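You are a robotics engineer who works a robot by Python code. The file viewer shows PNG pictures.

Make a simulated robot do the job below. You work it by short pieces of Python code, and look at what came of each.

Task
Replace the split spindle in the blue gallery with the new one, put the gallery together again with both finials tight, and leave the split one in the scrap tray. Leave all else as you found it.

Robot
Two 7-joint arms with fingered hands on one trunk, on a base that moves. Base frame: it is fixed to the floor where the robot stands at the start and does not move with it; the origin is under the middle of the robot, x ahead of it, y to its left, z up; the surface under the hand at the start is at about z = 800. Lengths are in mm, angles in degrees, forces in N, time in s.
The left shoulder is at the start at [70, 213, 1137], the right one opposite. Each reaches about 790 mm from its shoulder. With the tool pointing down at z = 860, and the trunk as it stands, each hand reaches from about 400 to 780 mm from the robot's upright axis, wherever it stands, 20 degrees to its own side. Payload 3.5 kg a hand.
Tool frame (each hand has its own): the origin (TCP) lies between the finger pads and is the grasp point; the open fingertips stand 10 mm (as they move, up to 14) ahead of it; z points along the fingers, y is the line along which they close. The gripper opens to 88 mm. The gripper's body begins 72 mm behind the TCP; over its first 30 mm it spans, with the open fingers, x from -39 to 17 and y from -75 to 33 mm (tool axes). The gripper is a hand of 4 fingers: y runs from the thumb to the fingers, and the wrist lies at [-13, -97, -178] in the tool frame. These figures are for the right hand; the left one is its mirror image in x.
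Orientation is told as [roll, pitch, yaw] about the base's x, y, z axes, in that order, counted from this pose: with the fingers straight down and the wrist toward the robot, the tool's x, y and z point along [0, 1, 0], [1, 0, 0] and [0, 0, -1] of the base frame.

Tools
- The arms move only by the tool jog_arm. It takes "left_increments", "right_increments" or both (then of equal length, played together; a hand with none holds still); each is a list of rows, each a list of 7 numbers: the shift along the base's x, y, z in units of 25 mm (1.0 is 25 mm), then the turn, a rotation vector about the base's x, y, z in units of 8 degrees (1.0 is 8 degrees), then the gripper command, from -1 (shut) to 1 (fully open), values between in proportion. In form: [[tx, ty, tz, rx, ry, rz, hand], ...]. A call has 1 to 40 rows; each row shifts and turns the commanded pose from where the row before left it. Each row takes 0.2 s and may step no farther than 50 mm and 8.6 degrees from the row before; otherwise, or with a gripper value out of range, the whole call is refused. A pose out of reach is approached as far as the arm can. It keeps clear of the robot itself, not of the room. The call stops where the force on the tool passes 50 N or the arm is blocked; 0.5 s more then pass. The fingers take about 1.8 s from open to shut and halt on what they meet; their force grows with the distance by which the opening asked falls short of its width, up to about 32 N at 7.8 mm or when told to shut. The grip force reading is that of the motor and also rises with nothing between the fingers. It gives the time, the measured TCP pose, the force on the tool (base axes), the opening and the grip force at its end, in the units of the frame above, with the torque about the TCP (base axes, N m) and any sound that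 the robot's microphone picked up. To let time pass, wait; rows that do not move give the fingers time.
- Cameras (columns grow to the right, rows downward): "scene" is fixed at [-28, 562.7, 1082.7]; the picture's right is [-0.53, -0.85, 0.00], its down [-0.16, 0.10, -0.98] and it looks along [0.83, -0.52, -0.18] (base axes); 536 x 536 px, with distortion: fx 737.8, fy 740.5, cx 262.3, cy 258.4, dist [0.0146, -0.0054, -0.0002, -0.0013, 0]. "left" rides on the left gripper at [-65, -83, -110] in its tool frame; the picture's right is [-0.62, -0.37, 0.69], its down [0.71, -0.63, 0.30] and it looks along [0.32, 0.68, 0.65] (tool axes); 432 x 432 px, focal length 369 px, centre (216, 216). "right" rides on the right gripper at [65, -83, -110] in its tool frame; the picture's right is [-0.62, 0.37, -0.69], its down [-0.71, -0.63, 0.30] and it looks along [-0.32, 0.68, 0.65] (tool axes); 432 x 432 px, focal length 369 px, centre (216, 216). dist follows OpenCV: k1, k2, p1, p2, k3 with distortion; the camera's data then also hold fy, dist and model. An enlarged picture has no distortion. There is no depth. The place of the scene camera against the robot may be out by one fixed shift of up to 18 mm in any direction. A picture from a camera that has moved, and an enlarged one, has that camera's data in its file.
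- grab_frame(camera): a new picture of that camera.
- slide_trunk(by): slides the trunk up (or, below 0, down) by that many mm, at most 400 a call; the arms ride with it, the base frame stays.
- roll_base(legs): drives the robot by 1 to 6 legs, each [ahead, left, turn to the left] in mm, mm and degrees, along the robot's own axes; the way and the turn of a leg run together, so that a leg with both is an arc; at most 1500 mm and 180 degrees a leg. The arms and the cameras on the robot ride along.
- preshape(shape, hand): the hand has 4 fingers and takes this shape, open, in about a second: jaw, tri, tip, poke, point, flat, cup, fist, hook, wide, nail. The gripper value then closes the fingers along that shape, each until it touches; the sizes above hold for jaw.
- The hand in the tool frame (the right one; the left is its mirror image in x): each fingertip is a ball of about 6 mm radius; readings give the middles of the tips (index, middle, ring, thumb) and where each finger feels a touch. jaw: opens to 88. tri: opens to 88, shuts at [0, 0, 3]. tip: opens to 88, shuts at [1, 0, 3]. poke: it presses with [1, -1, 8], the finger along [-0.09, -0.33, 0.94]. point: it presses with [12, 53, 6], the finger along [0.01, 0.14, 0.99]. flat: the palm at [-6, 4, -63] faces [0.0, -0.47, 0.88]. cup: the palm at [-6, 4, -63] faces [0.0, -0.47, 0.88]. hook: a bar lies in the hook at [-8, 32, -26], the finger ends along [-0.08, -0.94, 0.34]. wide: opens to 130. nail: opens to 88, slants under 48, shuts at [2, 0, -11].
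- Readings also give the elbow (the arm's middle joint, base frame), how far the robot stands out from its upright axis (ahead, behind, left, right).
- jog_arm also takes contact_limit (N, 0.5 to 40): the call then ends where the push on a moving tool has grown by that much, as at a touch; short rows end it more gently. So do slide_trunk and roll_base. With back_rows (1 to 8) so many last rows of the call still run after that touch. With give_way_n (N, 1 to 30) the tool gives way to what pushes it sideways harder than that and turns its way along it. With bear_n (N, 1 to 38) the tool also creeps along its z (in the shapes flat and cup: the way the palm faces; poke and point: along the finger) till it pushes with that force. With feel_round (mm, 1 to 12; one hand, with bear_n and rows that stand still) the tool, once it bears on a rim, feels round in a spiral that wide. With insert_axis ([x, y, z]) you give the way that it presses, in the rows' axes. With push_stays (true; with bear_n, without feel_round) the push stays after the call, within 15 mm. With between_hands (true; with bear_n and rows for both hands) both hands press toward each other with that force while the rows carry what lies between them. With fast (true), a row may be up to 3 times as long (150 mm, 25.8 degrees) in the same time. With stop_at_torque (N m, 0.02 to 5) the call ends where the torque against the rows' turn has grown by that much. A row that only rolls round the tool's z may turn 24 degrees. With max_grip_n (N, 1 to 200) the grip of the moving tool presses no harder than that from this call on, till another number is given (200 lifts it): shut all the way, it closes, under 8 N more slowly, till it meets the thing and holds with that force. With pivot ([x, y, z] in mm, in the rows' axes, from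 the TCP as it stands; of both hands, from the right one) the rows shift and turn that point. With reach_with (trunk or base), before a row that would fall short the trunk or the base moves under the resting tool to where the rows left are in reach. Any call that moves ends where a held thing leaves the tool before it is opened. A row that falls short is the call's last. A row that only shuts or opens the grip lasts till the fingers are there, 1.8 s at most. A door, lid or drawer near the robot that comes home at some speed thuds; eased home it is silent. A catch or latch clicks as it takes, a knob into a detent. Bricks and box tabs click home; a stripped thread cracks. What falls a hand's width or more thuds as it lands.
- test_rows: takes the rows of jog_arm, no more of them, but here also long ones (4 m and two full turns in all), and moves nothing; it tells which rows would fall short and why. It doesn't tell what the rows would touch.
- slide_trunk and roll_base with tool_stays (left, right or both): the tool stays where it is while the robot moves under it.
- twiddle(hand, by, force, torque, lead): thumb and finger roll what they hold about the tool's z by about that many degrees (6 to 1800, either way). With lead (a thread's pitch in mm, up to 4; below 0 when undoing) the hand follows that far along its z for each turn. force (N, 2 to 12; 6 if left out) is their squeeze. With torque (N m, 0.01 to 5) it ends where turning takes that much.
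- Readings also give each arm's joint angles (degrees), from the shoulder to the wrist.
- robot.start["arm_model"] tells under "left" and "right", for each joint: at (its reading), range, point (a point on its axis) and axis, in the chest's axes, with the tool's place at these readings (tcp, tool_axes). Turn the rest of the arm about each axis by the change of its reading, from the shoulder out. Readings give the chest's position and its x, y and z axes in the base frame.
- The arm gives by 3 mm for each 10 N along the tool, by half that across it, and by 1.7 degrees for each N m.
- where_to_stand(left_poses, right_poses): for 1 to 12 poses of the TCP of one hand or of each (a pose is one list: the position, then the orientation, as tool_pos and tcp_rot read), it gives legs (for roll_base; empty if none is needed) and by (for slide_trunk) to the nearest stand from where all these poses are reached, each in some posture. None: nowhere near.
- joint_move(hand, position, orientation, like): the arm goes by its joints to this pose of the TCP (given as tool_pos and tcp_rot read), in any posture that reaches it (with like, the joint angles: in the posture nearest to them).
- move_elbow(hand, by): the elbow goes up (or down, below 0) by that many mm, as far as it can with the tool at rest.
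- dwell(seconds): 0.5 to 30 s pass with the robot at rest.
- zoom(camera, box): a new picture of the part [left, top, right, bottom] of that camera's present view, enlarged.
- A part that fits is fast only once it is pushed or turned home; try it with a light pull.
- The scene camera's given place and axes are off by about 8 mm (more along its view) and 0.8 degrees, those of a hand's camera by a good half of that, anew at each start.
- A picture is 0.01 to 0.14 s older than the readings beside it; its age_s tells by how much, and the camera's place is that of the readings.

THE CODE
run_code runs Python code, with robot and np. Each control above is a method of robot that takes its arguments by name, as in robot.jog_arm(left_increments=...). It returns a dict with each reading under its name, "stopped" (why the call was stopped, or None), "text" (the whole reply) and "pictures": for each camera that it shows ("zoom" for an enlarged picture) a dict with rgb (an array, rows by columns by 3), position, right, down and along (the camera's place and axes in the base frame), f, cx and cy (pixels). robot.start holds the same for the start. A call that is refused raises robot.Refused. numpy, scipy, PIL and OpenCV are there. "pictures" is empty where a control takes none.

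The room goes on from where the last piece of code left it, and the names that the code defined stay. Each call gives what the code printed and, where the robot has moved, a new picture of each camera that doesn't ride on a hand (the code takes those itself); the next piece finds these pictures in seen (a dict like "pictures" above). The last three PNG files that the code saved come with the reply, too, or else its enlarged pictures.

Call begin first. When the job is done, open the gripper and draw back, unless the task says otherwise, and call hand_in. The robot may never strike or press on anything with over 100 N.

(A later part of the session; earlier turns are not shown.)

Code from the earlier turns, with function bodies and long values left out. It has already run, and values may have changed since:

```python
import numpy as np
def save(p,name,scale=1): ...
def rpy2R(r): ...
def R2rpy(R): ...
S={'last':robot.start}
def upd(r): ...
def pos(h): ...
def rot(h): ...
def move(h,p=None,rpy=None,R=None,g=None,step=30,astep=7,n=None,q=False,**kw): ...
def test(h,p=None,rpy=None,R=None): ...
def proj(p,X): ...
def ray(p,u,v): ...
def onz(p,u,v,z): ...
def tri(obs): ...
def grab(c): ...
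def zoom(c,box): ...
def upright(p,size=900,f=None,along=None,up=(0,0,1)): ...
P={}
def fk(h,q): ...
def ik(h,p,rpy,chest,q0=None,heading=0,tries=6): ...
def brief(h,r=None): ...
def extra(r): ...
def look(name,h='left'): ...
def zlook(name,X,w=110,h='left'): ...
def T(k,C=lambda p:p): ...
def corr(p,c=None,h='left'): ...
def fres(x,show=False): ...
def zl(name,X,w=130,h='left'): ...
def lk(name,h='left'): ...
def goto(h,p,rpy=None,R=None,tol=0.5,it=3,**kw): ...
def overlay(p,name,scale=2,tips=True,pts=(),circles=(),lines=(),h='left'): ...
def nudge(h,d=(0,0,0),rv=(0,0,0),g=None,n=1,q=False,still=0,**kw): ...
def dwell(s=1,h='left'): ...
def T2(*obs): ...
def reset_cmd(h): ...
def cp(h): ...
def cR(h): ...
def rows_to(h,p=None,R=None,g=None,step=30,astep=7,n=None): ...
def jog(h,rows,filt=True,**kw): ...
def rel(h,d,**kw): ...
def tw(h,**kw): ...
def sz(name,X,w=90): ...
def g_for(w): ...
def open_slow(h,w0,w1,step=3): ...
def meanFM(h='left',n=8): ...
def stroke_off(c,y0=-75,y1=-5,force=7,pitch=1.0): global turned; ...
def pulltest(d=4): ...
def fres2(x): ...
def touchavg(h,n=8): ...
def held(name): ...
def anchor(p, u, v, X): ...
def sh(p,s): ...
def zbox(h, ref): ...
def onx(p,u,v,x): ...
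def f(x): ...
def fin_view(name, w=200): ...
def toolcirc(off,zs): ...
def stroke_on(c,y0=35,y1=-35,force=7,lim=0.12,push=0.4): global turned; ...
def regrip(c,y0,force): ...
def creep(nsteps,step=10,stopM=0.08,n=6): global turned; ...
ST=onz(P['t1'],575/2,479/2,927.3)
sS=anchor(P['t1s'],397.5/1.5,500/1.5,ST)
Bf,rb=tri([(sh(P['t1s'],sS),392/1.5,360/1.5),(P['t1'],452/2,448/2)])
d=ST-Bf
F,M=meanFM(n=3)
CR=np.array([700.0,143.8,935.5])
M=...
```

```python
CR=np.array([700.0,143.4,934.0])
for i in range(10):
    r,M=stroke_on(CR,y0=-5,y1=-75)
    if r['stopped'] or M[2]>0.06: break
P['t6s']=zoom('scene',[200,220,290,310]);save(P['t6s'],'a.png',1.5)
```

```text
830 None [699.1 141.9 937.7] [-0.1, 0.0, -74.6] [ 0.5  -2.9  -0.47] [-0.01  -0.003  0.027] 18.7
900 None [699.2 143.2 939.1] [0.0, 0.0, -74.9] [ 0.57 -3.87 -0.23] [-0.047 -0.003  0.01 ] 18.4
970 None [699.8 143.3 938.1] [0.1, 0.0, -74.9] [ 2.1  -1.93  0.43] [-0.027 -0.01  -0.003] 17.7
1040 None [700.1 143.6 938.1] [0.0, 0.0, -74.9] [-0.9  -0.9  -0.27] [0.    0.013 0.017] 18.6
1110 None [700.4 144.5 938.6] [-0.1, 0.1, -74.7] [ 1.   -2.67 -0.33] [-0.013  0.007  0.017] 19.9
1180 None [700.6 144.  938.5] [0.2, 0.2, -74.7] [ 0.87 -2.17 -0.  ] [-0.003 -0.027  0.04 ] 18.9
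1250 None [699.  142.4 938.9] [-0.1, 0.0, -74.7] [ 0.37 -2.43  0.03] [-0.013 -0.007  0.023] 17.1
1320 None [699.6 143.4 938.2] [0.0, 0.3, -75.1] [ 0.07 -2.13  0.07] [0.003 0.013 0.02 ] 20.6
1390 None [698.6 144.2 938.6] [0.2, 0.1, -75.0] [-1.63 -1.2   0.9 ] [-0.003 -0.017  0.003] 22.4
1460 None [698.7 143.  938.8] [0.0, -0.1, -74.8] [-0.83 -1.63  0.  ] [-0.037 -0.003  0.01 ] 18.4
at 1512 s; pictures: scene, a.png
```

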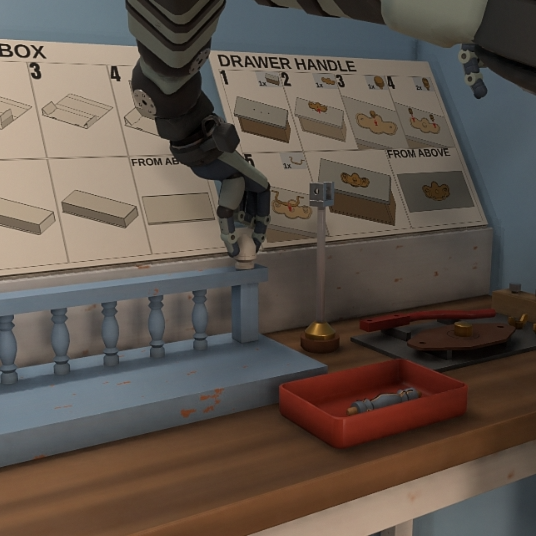

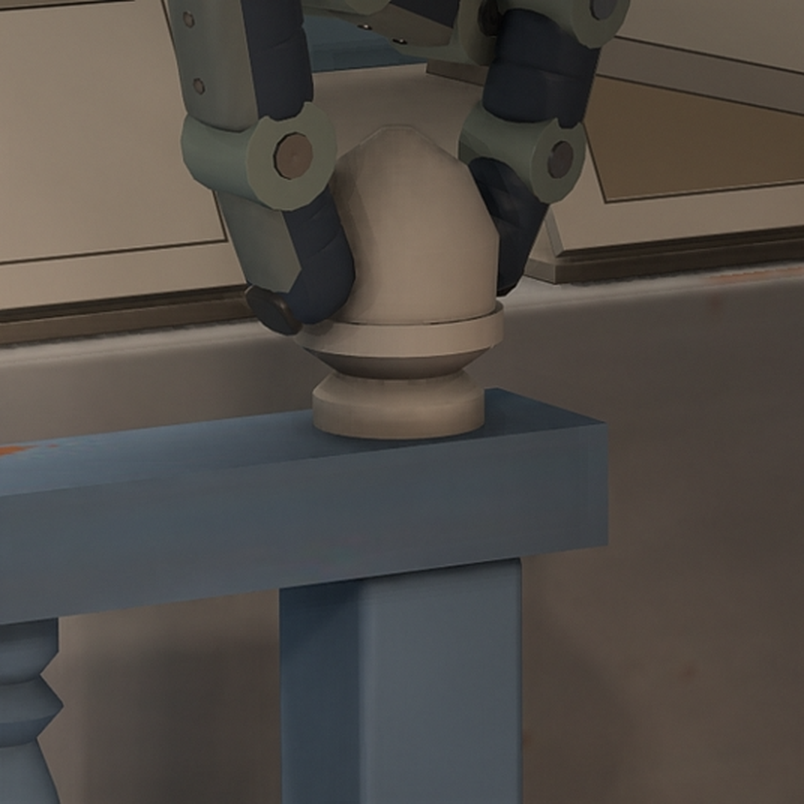

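```python
regrip(np.array([699.3,143.5,934]),-5,14);print(meanFM(n=4))
done=creep(7,step=10,stopM=0.11)
if not done:
    regrip(np.array([699.3,143.5,934]),-5,14);done=creep(7,step=10,stopM=0.11)
regrip(np.array([699.3,143.5,934]),-10,14);print(meanFM(n=4))
done=creep(12,step=4,stopM=0.168,n=8)
P['t7s']=zoom('scene',[200,220,290,310]);save(P['t7s'],'a.png',1.5)
```

```text
(array([-0.28,  0.4 ,  0.32]), array([ 0.008,  0.018, -0.01 ]))
1470 -14.7 [-0.52 -0.22 -0.15] [0.003 0.017 0.033] 21.7
1480 -24.9 [-1.25 -0.45 -0.05] [-0.007  0.033  0.032] 20.7
1490 -34.9 [-1.23 -0.23 -0.18] [ 0.007 -0.002  0.047] 20.6
1500 -44.8 [-1.13  0.22 -0.28] [-0.023 -0.007  0.083] 21.3
1510 -54.5 [-0.07  0.95  0.07] [ 0.013 -0.02   0.078] 20.5
1520 -64.7 [2.2  0.18 0.2 ] [-0.007 -0.013  0.107] 22.3
1530 -74.6 [ 2.55 -0.18 -0.23] [-0.005 -0.022  0.153] 21.9
(array([0.35, 0.2 , 0.03]), array([ 0.   , -0.002,  0.018]))
1534 -13.7 [-0.86  0.51  0.03] [0.011 0.019 0.095] 19.8
1538 -17.6 [0.45 2.5  0.04] [-0.006 -0.022  0.131] 19.2
1542 -21.5 [1.44 1.87 0.06] [-0.005 -0.039  0.071] 19.8
1545 -25.3 [0.1  1.01 0.35] [-0.006 -0.014  0.131] 19.8
1549 -29.5 [0.25 0.5  0.2 ] [ 0.011 -0.026  0.062] 20.4
1553 -33.4 [0.61 1.25 0.06] [0.009 0.004 0.058] 19.4
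1557 -37.6 [ 0.49  0.2  -0.05] [-0.002 -0.     0.118] 19.4
1561 -41.6 [-1.31 -1.99 -0.26] [-0.016 -0.008  0.09 ] 20.9
1565 -45.4 [ 0.92 -1.22 -0.04] [-0.023 -0.005  0.135] 18.8
1569 -49.3 [0.26 0.91 0.15] [ 0.004 -0.01   0.201] 20.0
at 1606 s; pictures: scene, a.png
```

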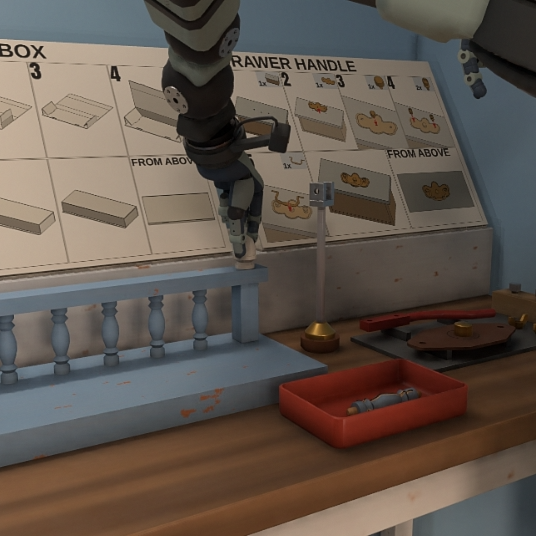

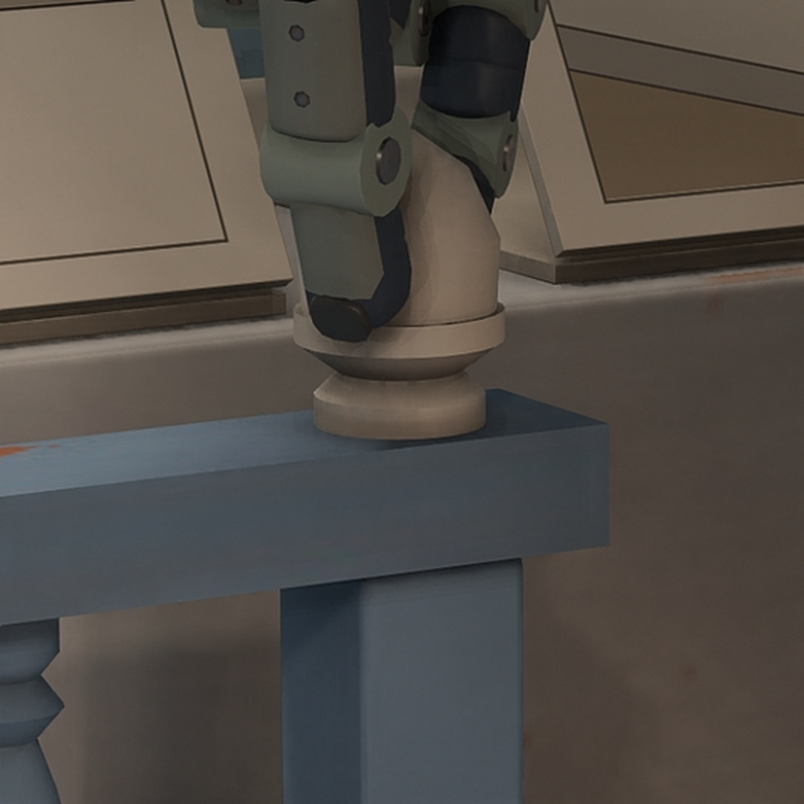

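```python
nudge('left',g=g_for(44),still=2)
nudge('left',[0,0,55],n=6)
move('left',[600,300,1030],rpy=[0,0,-15],step=20)
move('left',[500,340,1000],rpy=[0,0,-25],step=20)
save(upright(lk('u1'),size=1000),'a.png')
z=zl('u2',[702,440,900],w=130);save(upright(z,size=900),'b.png')
move('left',[440,430,1100],rpy=[0,0,0],step=20)
z=zoom('scene',[0,200,340,540-4]);save(z,'c.png',2)
```

```text
left t 1607.9 stop None pos [698.5, 144.2, 938.2] rot [-0.1, -0.1, -49.7] F [0.4, -0.2, -0.5] M [0.02, -0.01, -0.01] open 43.3 gf 0.1 elb [413.8, 365.5, 1229.6]
left t 1609.5 stop None pos [700.1, 144.7, 993.8] rot [-0.1, -0.1, -49.7] F [-0.4, 0.2, 0.3] M [-0.02, -0.02, 0.03] open 43.3 gf 0.0 elb [400.8, 364.1, 1255.9]
left t 1612.1 stop None pos [599.5, 300.4, 1028.3] rot [0.0, -0.2, -15.1] F [0.2, -0.9, 0.4] M [0.0, -0.01, 0.0] open 43.3 gf 0.0 elb [299.5, 498.9, 1294.3]
left t 1613.8 stop None pos [499.2, 339.3, 999.4] rot [-0.1, -0.2, -24.9] F [-0.1, 0.4, -0.2] M [-0.02, -0.01, 0.0] open 43.3 gf 0.0 elb [222.4, 573.5, 1243.1]
left t 1615.7 stop None pos [451.6, 413.8, 1080.8] rot [0.1, 0.0, -4.9] F [0.2, 0.3, 0.4] M [-0.02, -0.03, 0.02] open 43.3 gf 0.0 elb [174.1, 588.0, 1222.8]
   >> left hand out of reach, approached as far as the arm can: row 7 (row 7: joint 1, 5 at its end (1 is at the shoulder); short by 10.0 mm and 2.0 degrees)
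at 1616 s; pictures: scene, a.png, b.png, c.png
```

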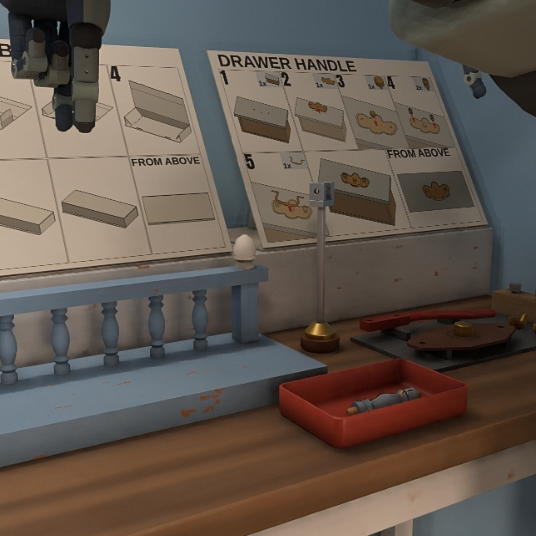

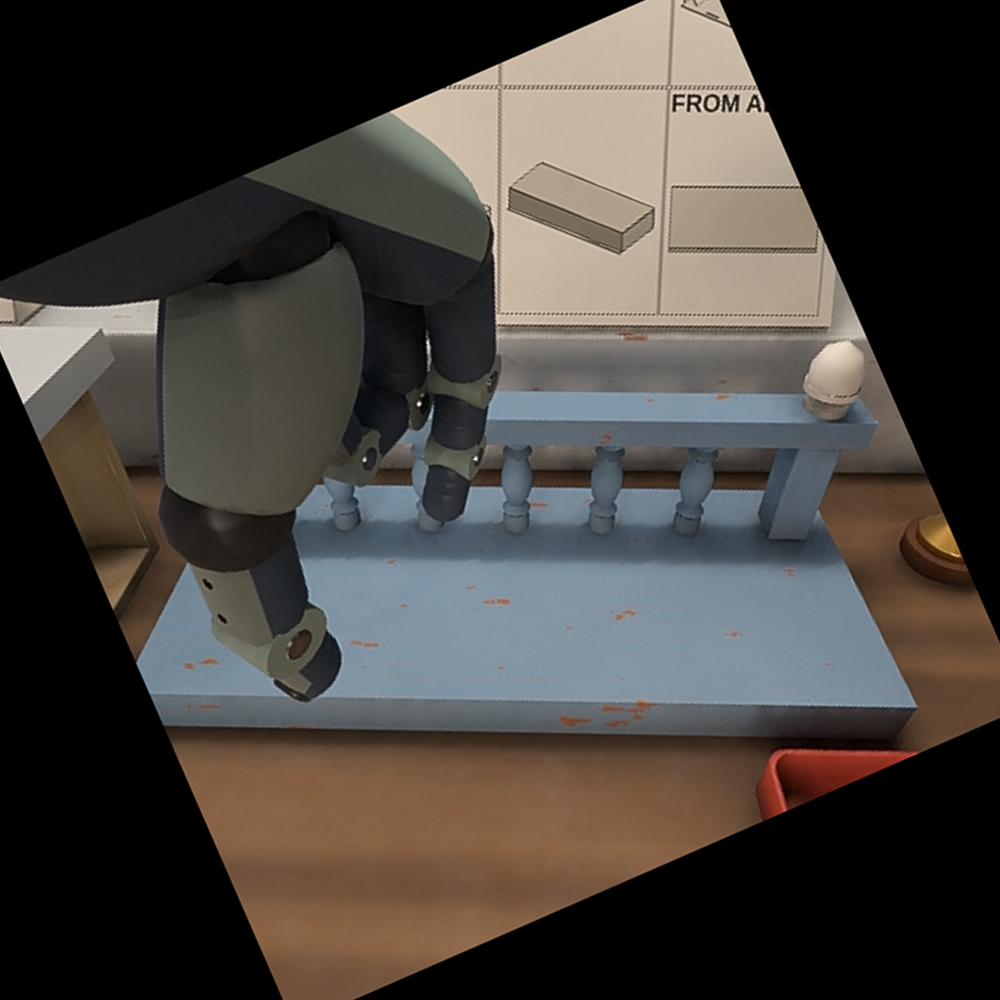

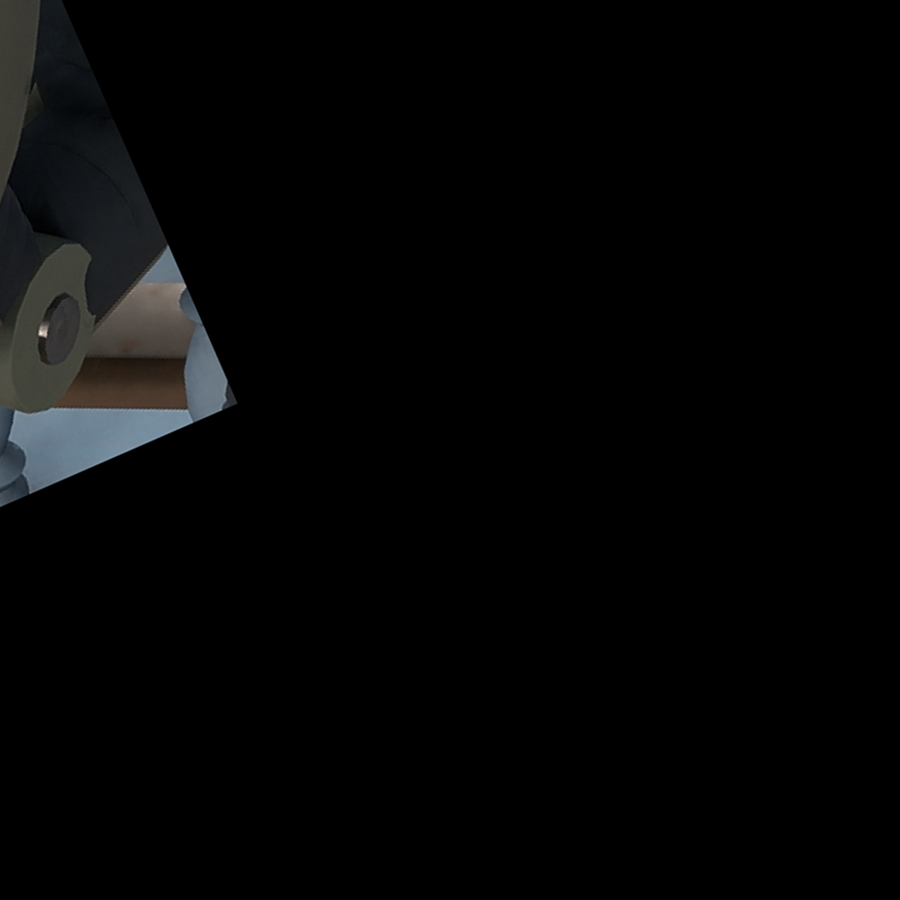

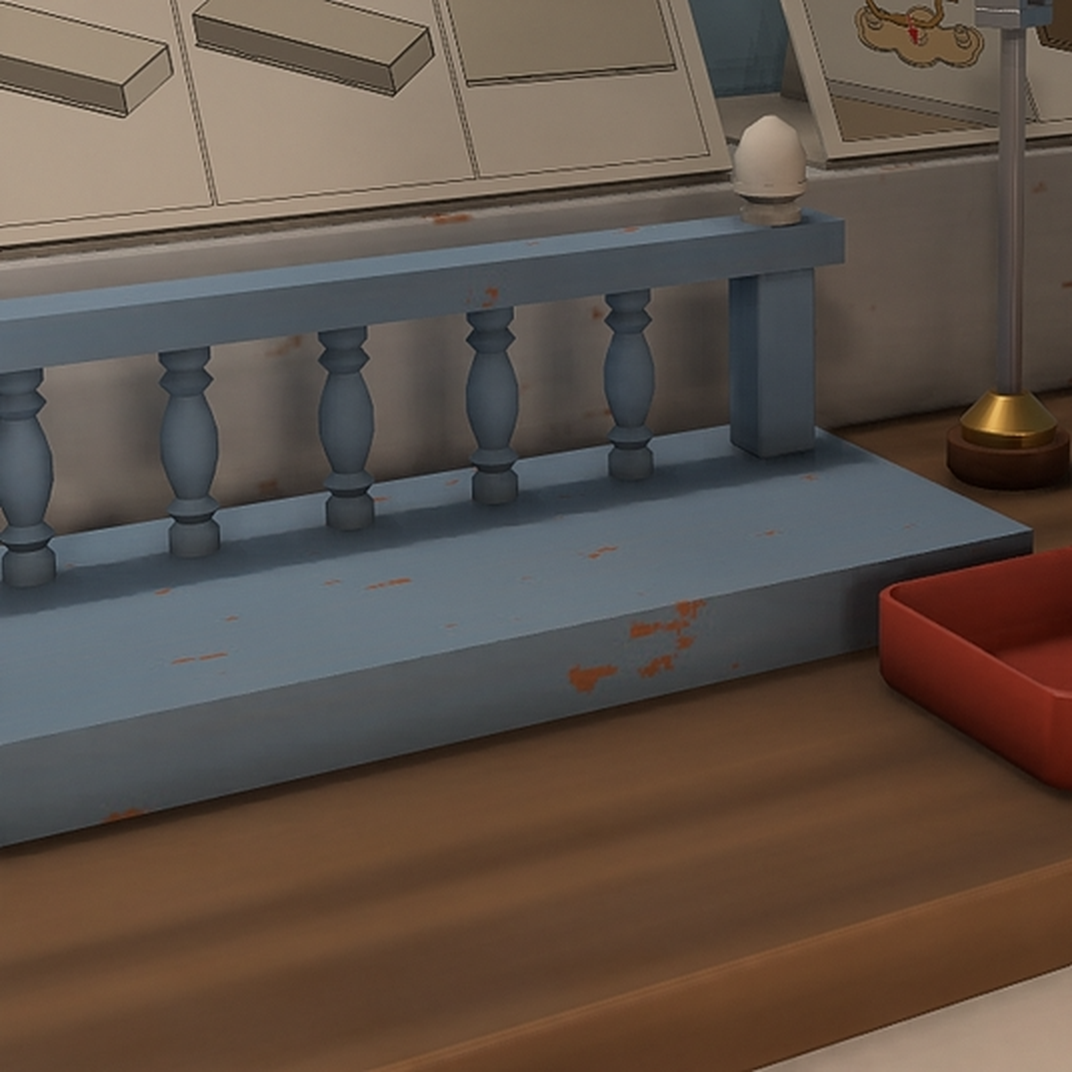

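```python
move('left',[520,470,1050],rpy=[0,0,-10],step=20,g=1)
nudge('left',g=1,still=3,q=True);nudge('right',g=1,still=5,q=True)
p=lk('v1');save(upright(p,size=1000),'a.png')
z=zl('v2',[702,450,915],w=110);d=np.array([702,450,915])-z['position'];save(upright(z,size=900,along=d),'b.png')
save(zoom('scene',[260,270,480,490]),'c.png',1.5)
print(S['last']['text'])
```

```text
left t 1617.8 stop None pos [520.1, 468.3, 1051.1] rot [-0.1, 0.1, -9.8] F [-1.0, -0.4, 0.3] M [0.0, -0.01, 0.01] open 77.9 gf 0.1 elb [192.0, 590.0, 1213.7]
clock: 1625.0
left_tool_pos: [520.0, 468.4, 1051.1]
left_tcp_rot: [-0.1, 0.1, -9.7]
left_ft_force: [-0.1, 0.6, -0.3]
left_mean force: [-0.13, 0.09, -0.11]
left_moment: [0.02, -0.01, -0.01]
left_opening: 77.9
left_grasp_force: 0.0
left_shape: tip
left_fingertips: [[-0.8, 49.1, 2.4], [7.2, -4.1, -39.8], [21.6, -6.5, -46.3], [0.3, -49.6, 1.4]]
left_joint angles: [158.8, 76.2, 46.2, 112.7, 72.6, -6.9, -63.6]
left_elbow: [192.0, 590.0, 1213.7]
right_tool_pos: [449.1, 19.7, 1110.3]
right_tcp_rot: [0.1, 4.9, 13.0]
right_ft_force: [0.5, -0.2, 0.0]
right_mean force: [0.09, -0.02, 0.09]
right_moment: [0.0, 0.03, 0.01]
right_opening: 80.6
right_grasp_force: 0.1
right_shape: tip
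right_fingertips: [[-0.5, 47.3, 1.7], [-7.5, -3.3, -39.7], [-21.3, -6.6, -46.6], [0.3, -51.4, 1.3]]
right_joint angles: [166.7, 24.5, 55.6, 128.8, 47.4, -22.7, 1.1]
right_elbow: [217.6, -220.5, 1403.6]
right joints allow a turn about the tool's z of: [80.0, -220.0]
trunk travel left (down, up): [-698.0, 142.0]
robot x, y, heading: [66.3, 96.7, -0.2]
stands out: [509.0, 265.0, 566.0, 382.0]
chest position: [68.0, 97.1, 1134.6]
chest axes: [[1.0, -0.0022, -0.002], [0.0022, 1.0, -0.0012], [0.002, 0.0012, 1.0]]
stops so far: 2
at 1626 s; pictures: scene, a.png, b.png, c.png
```

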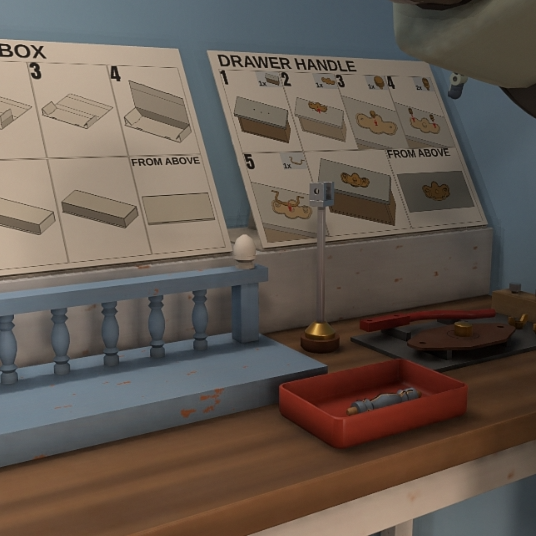

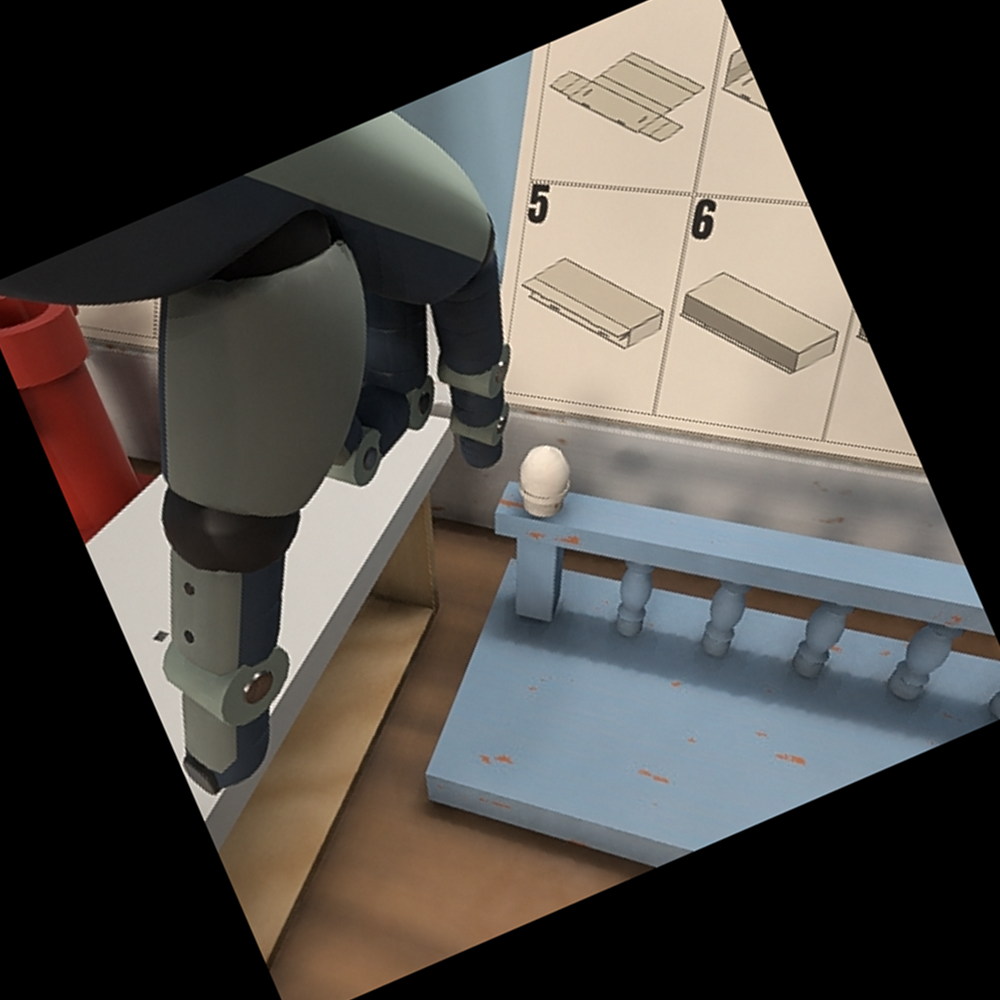

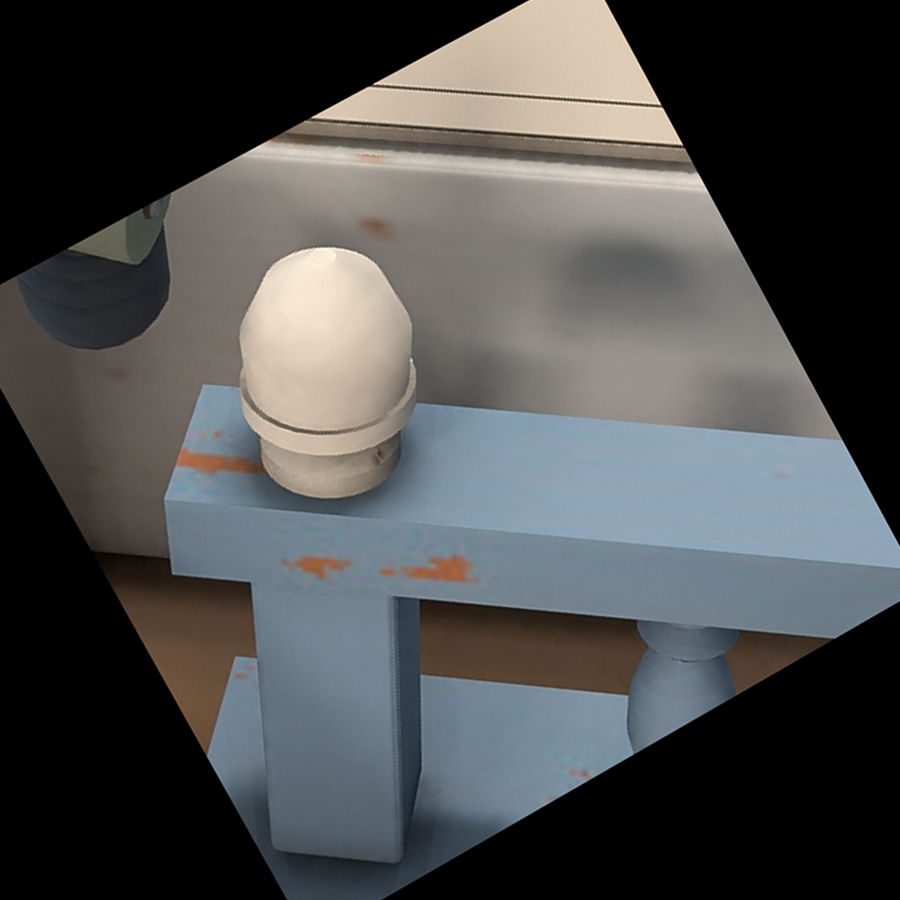

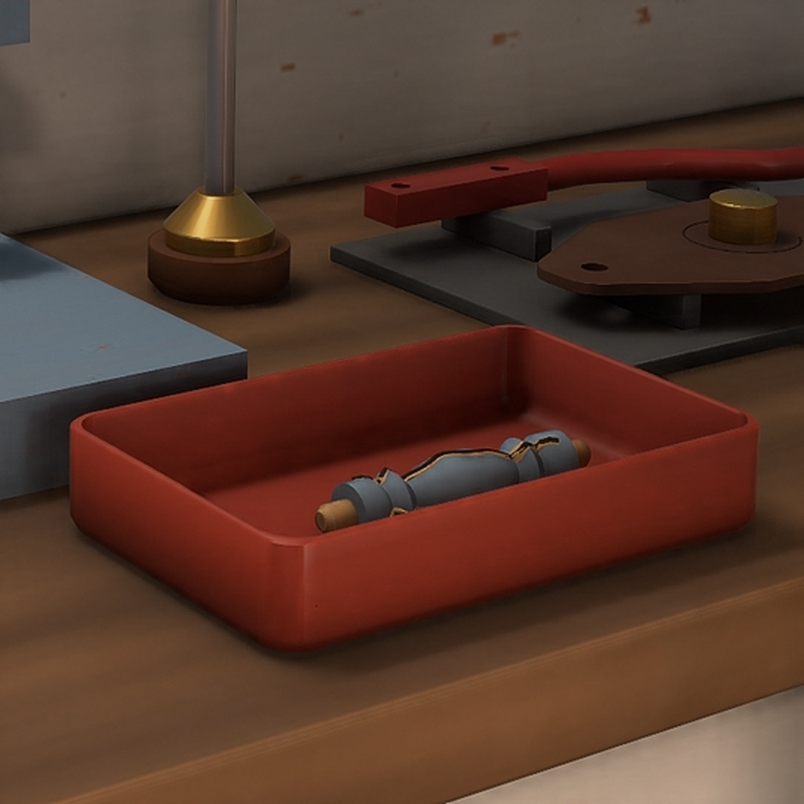

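Request:
hand_in()

```text
Handed in.
```

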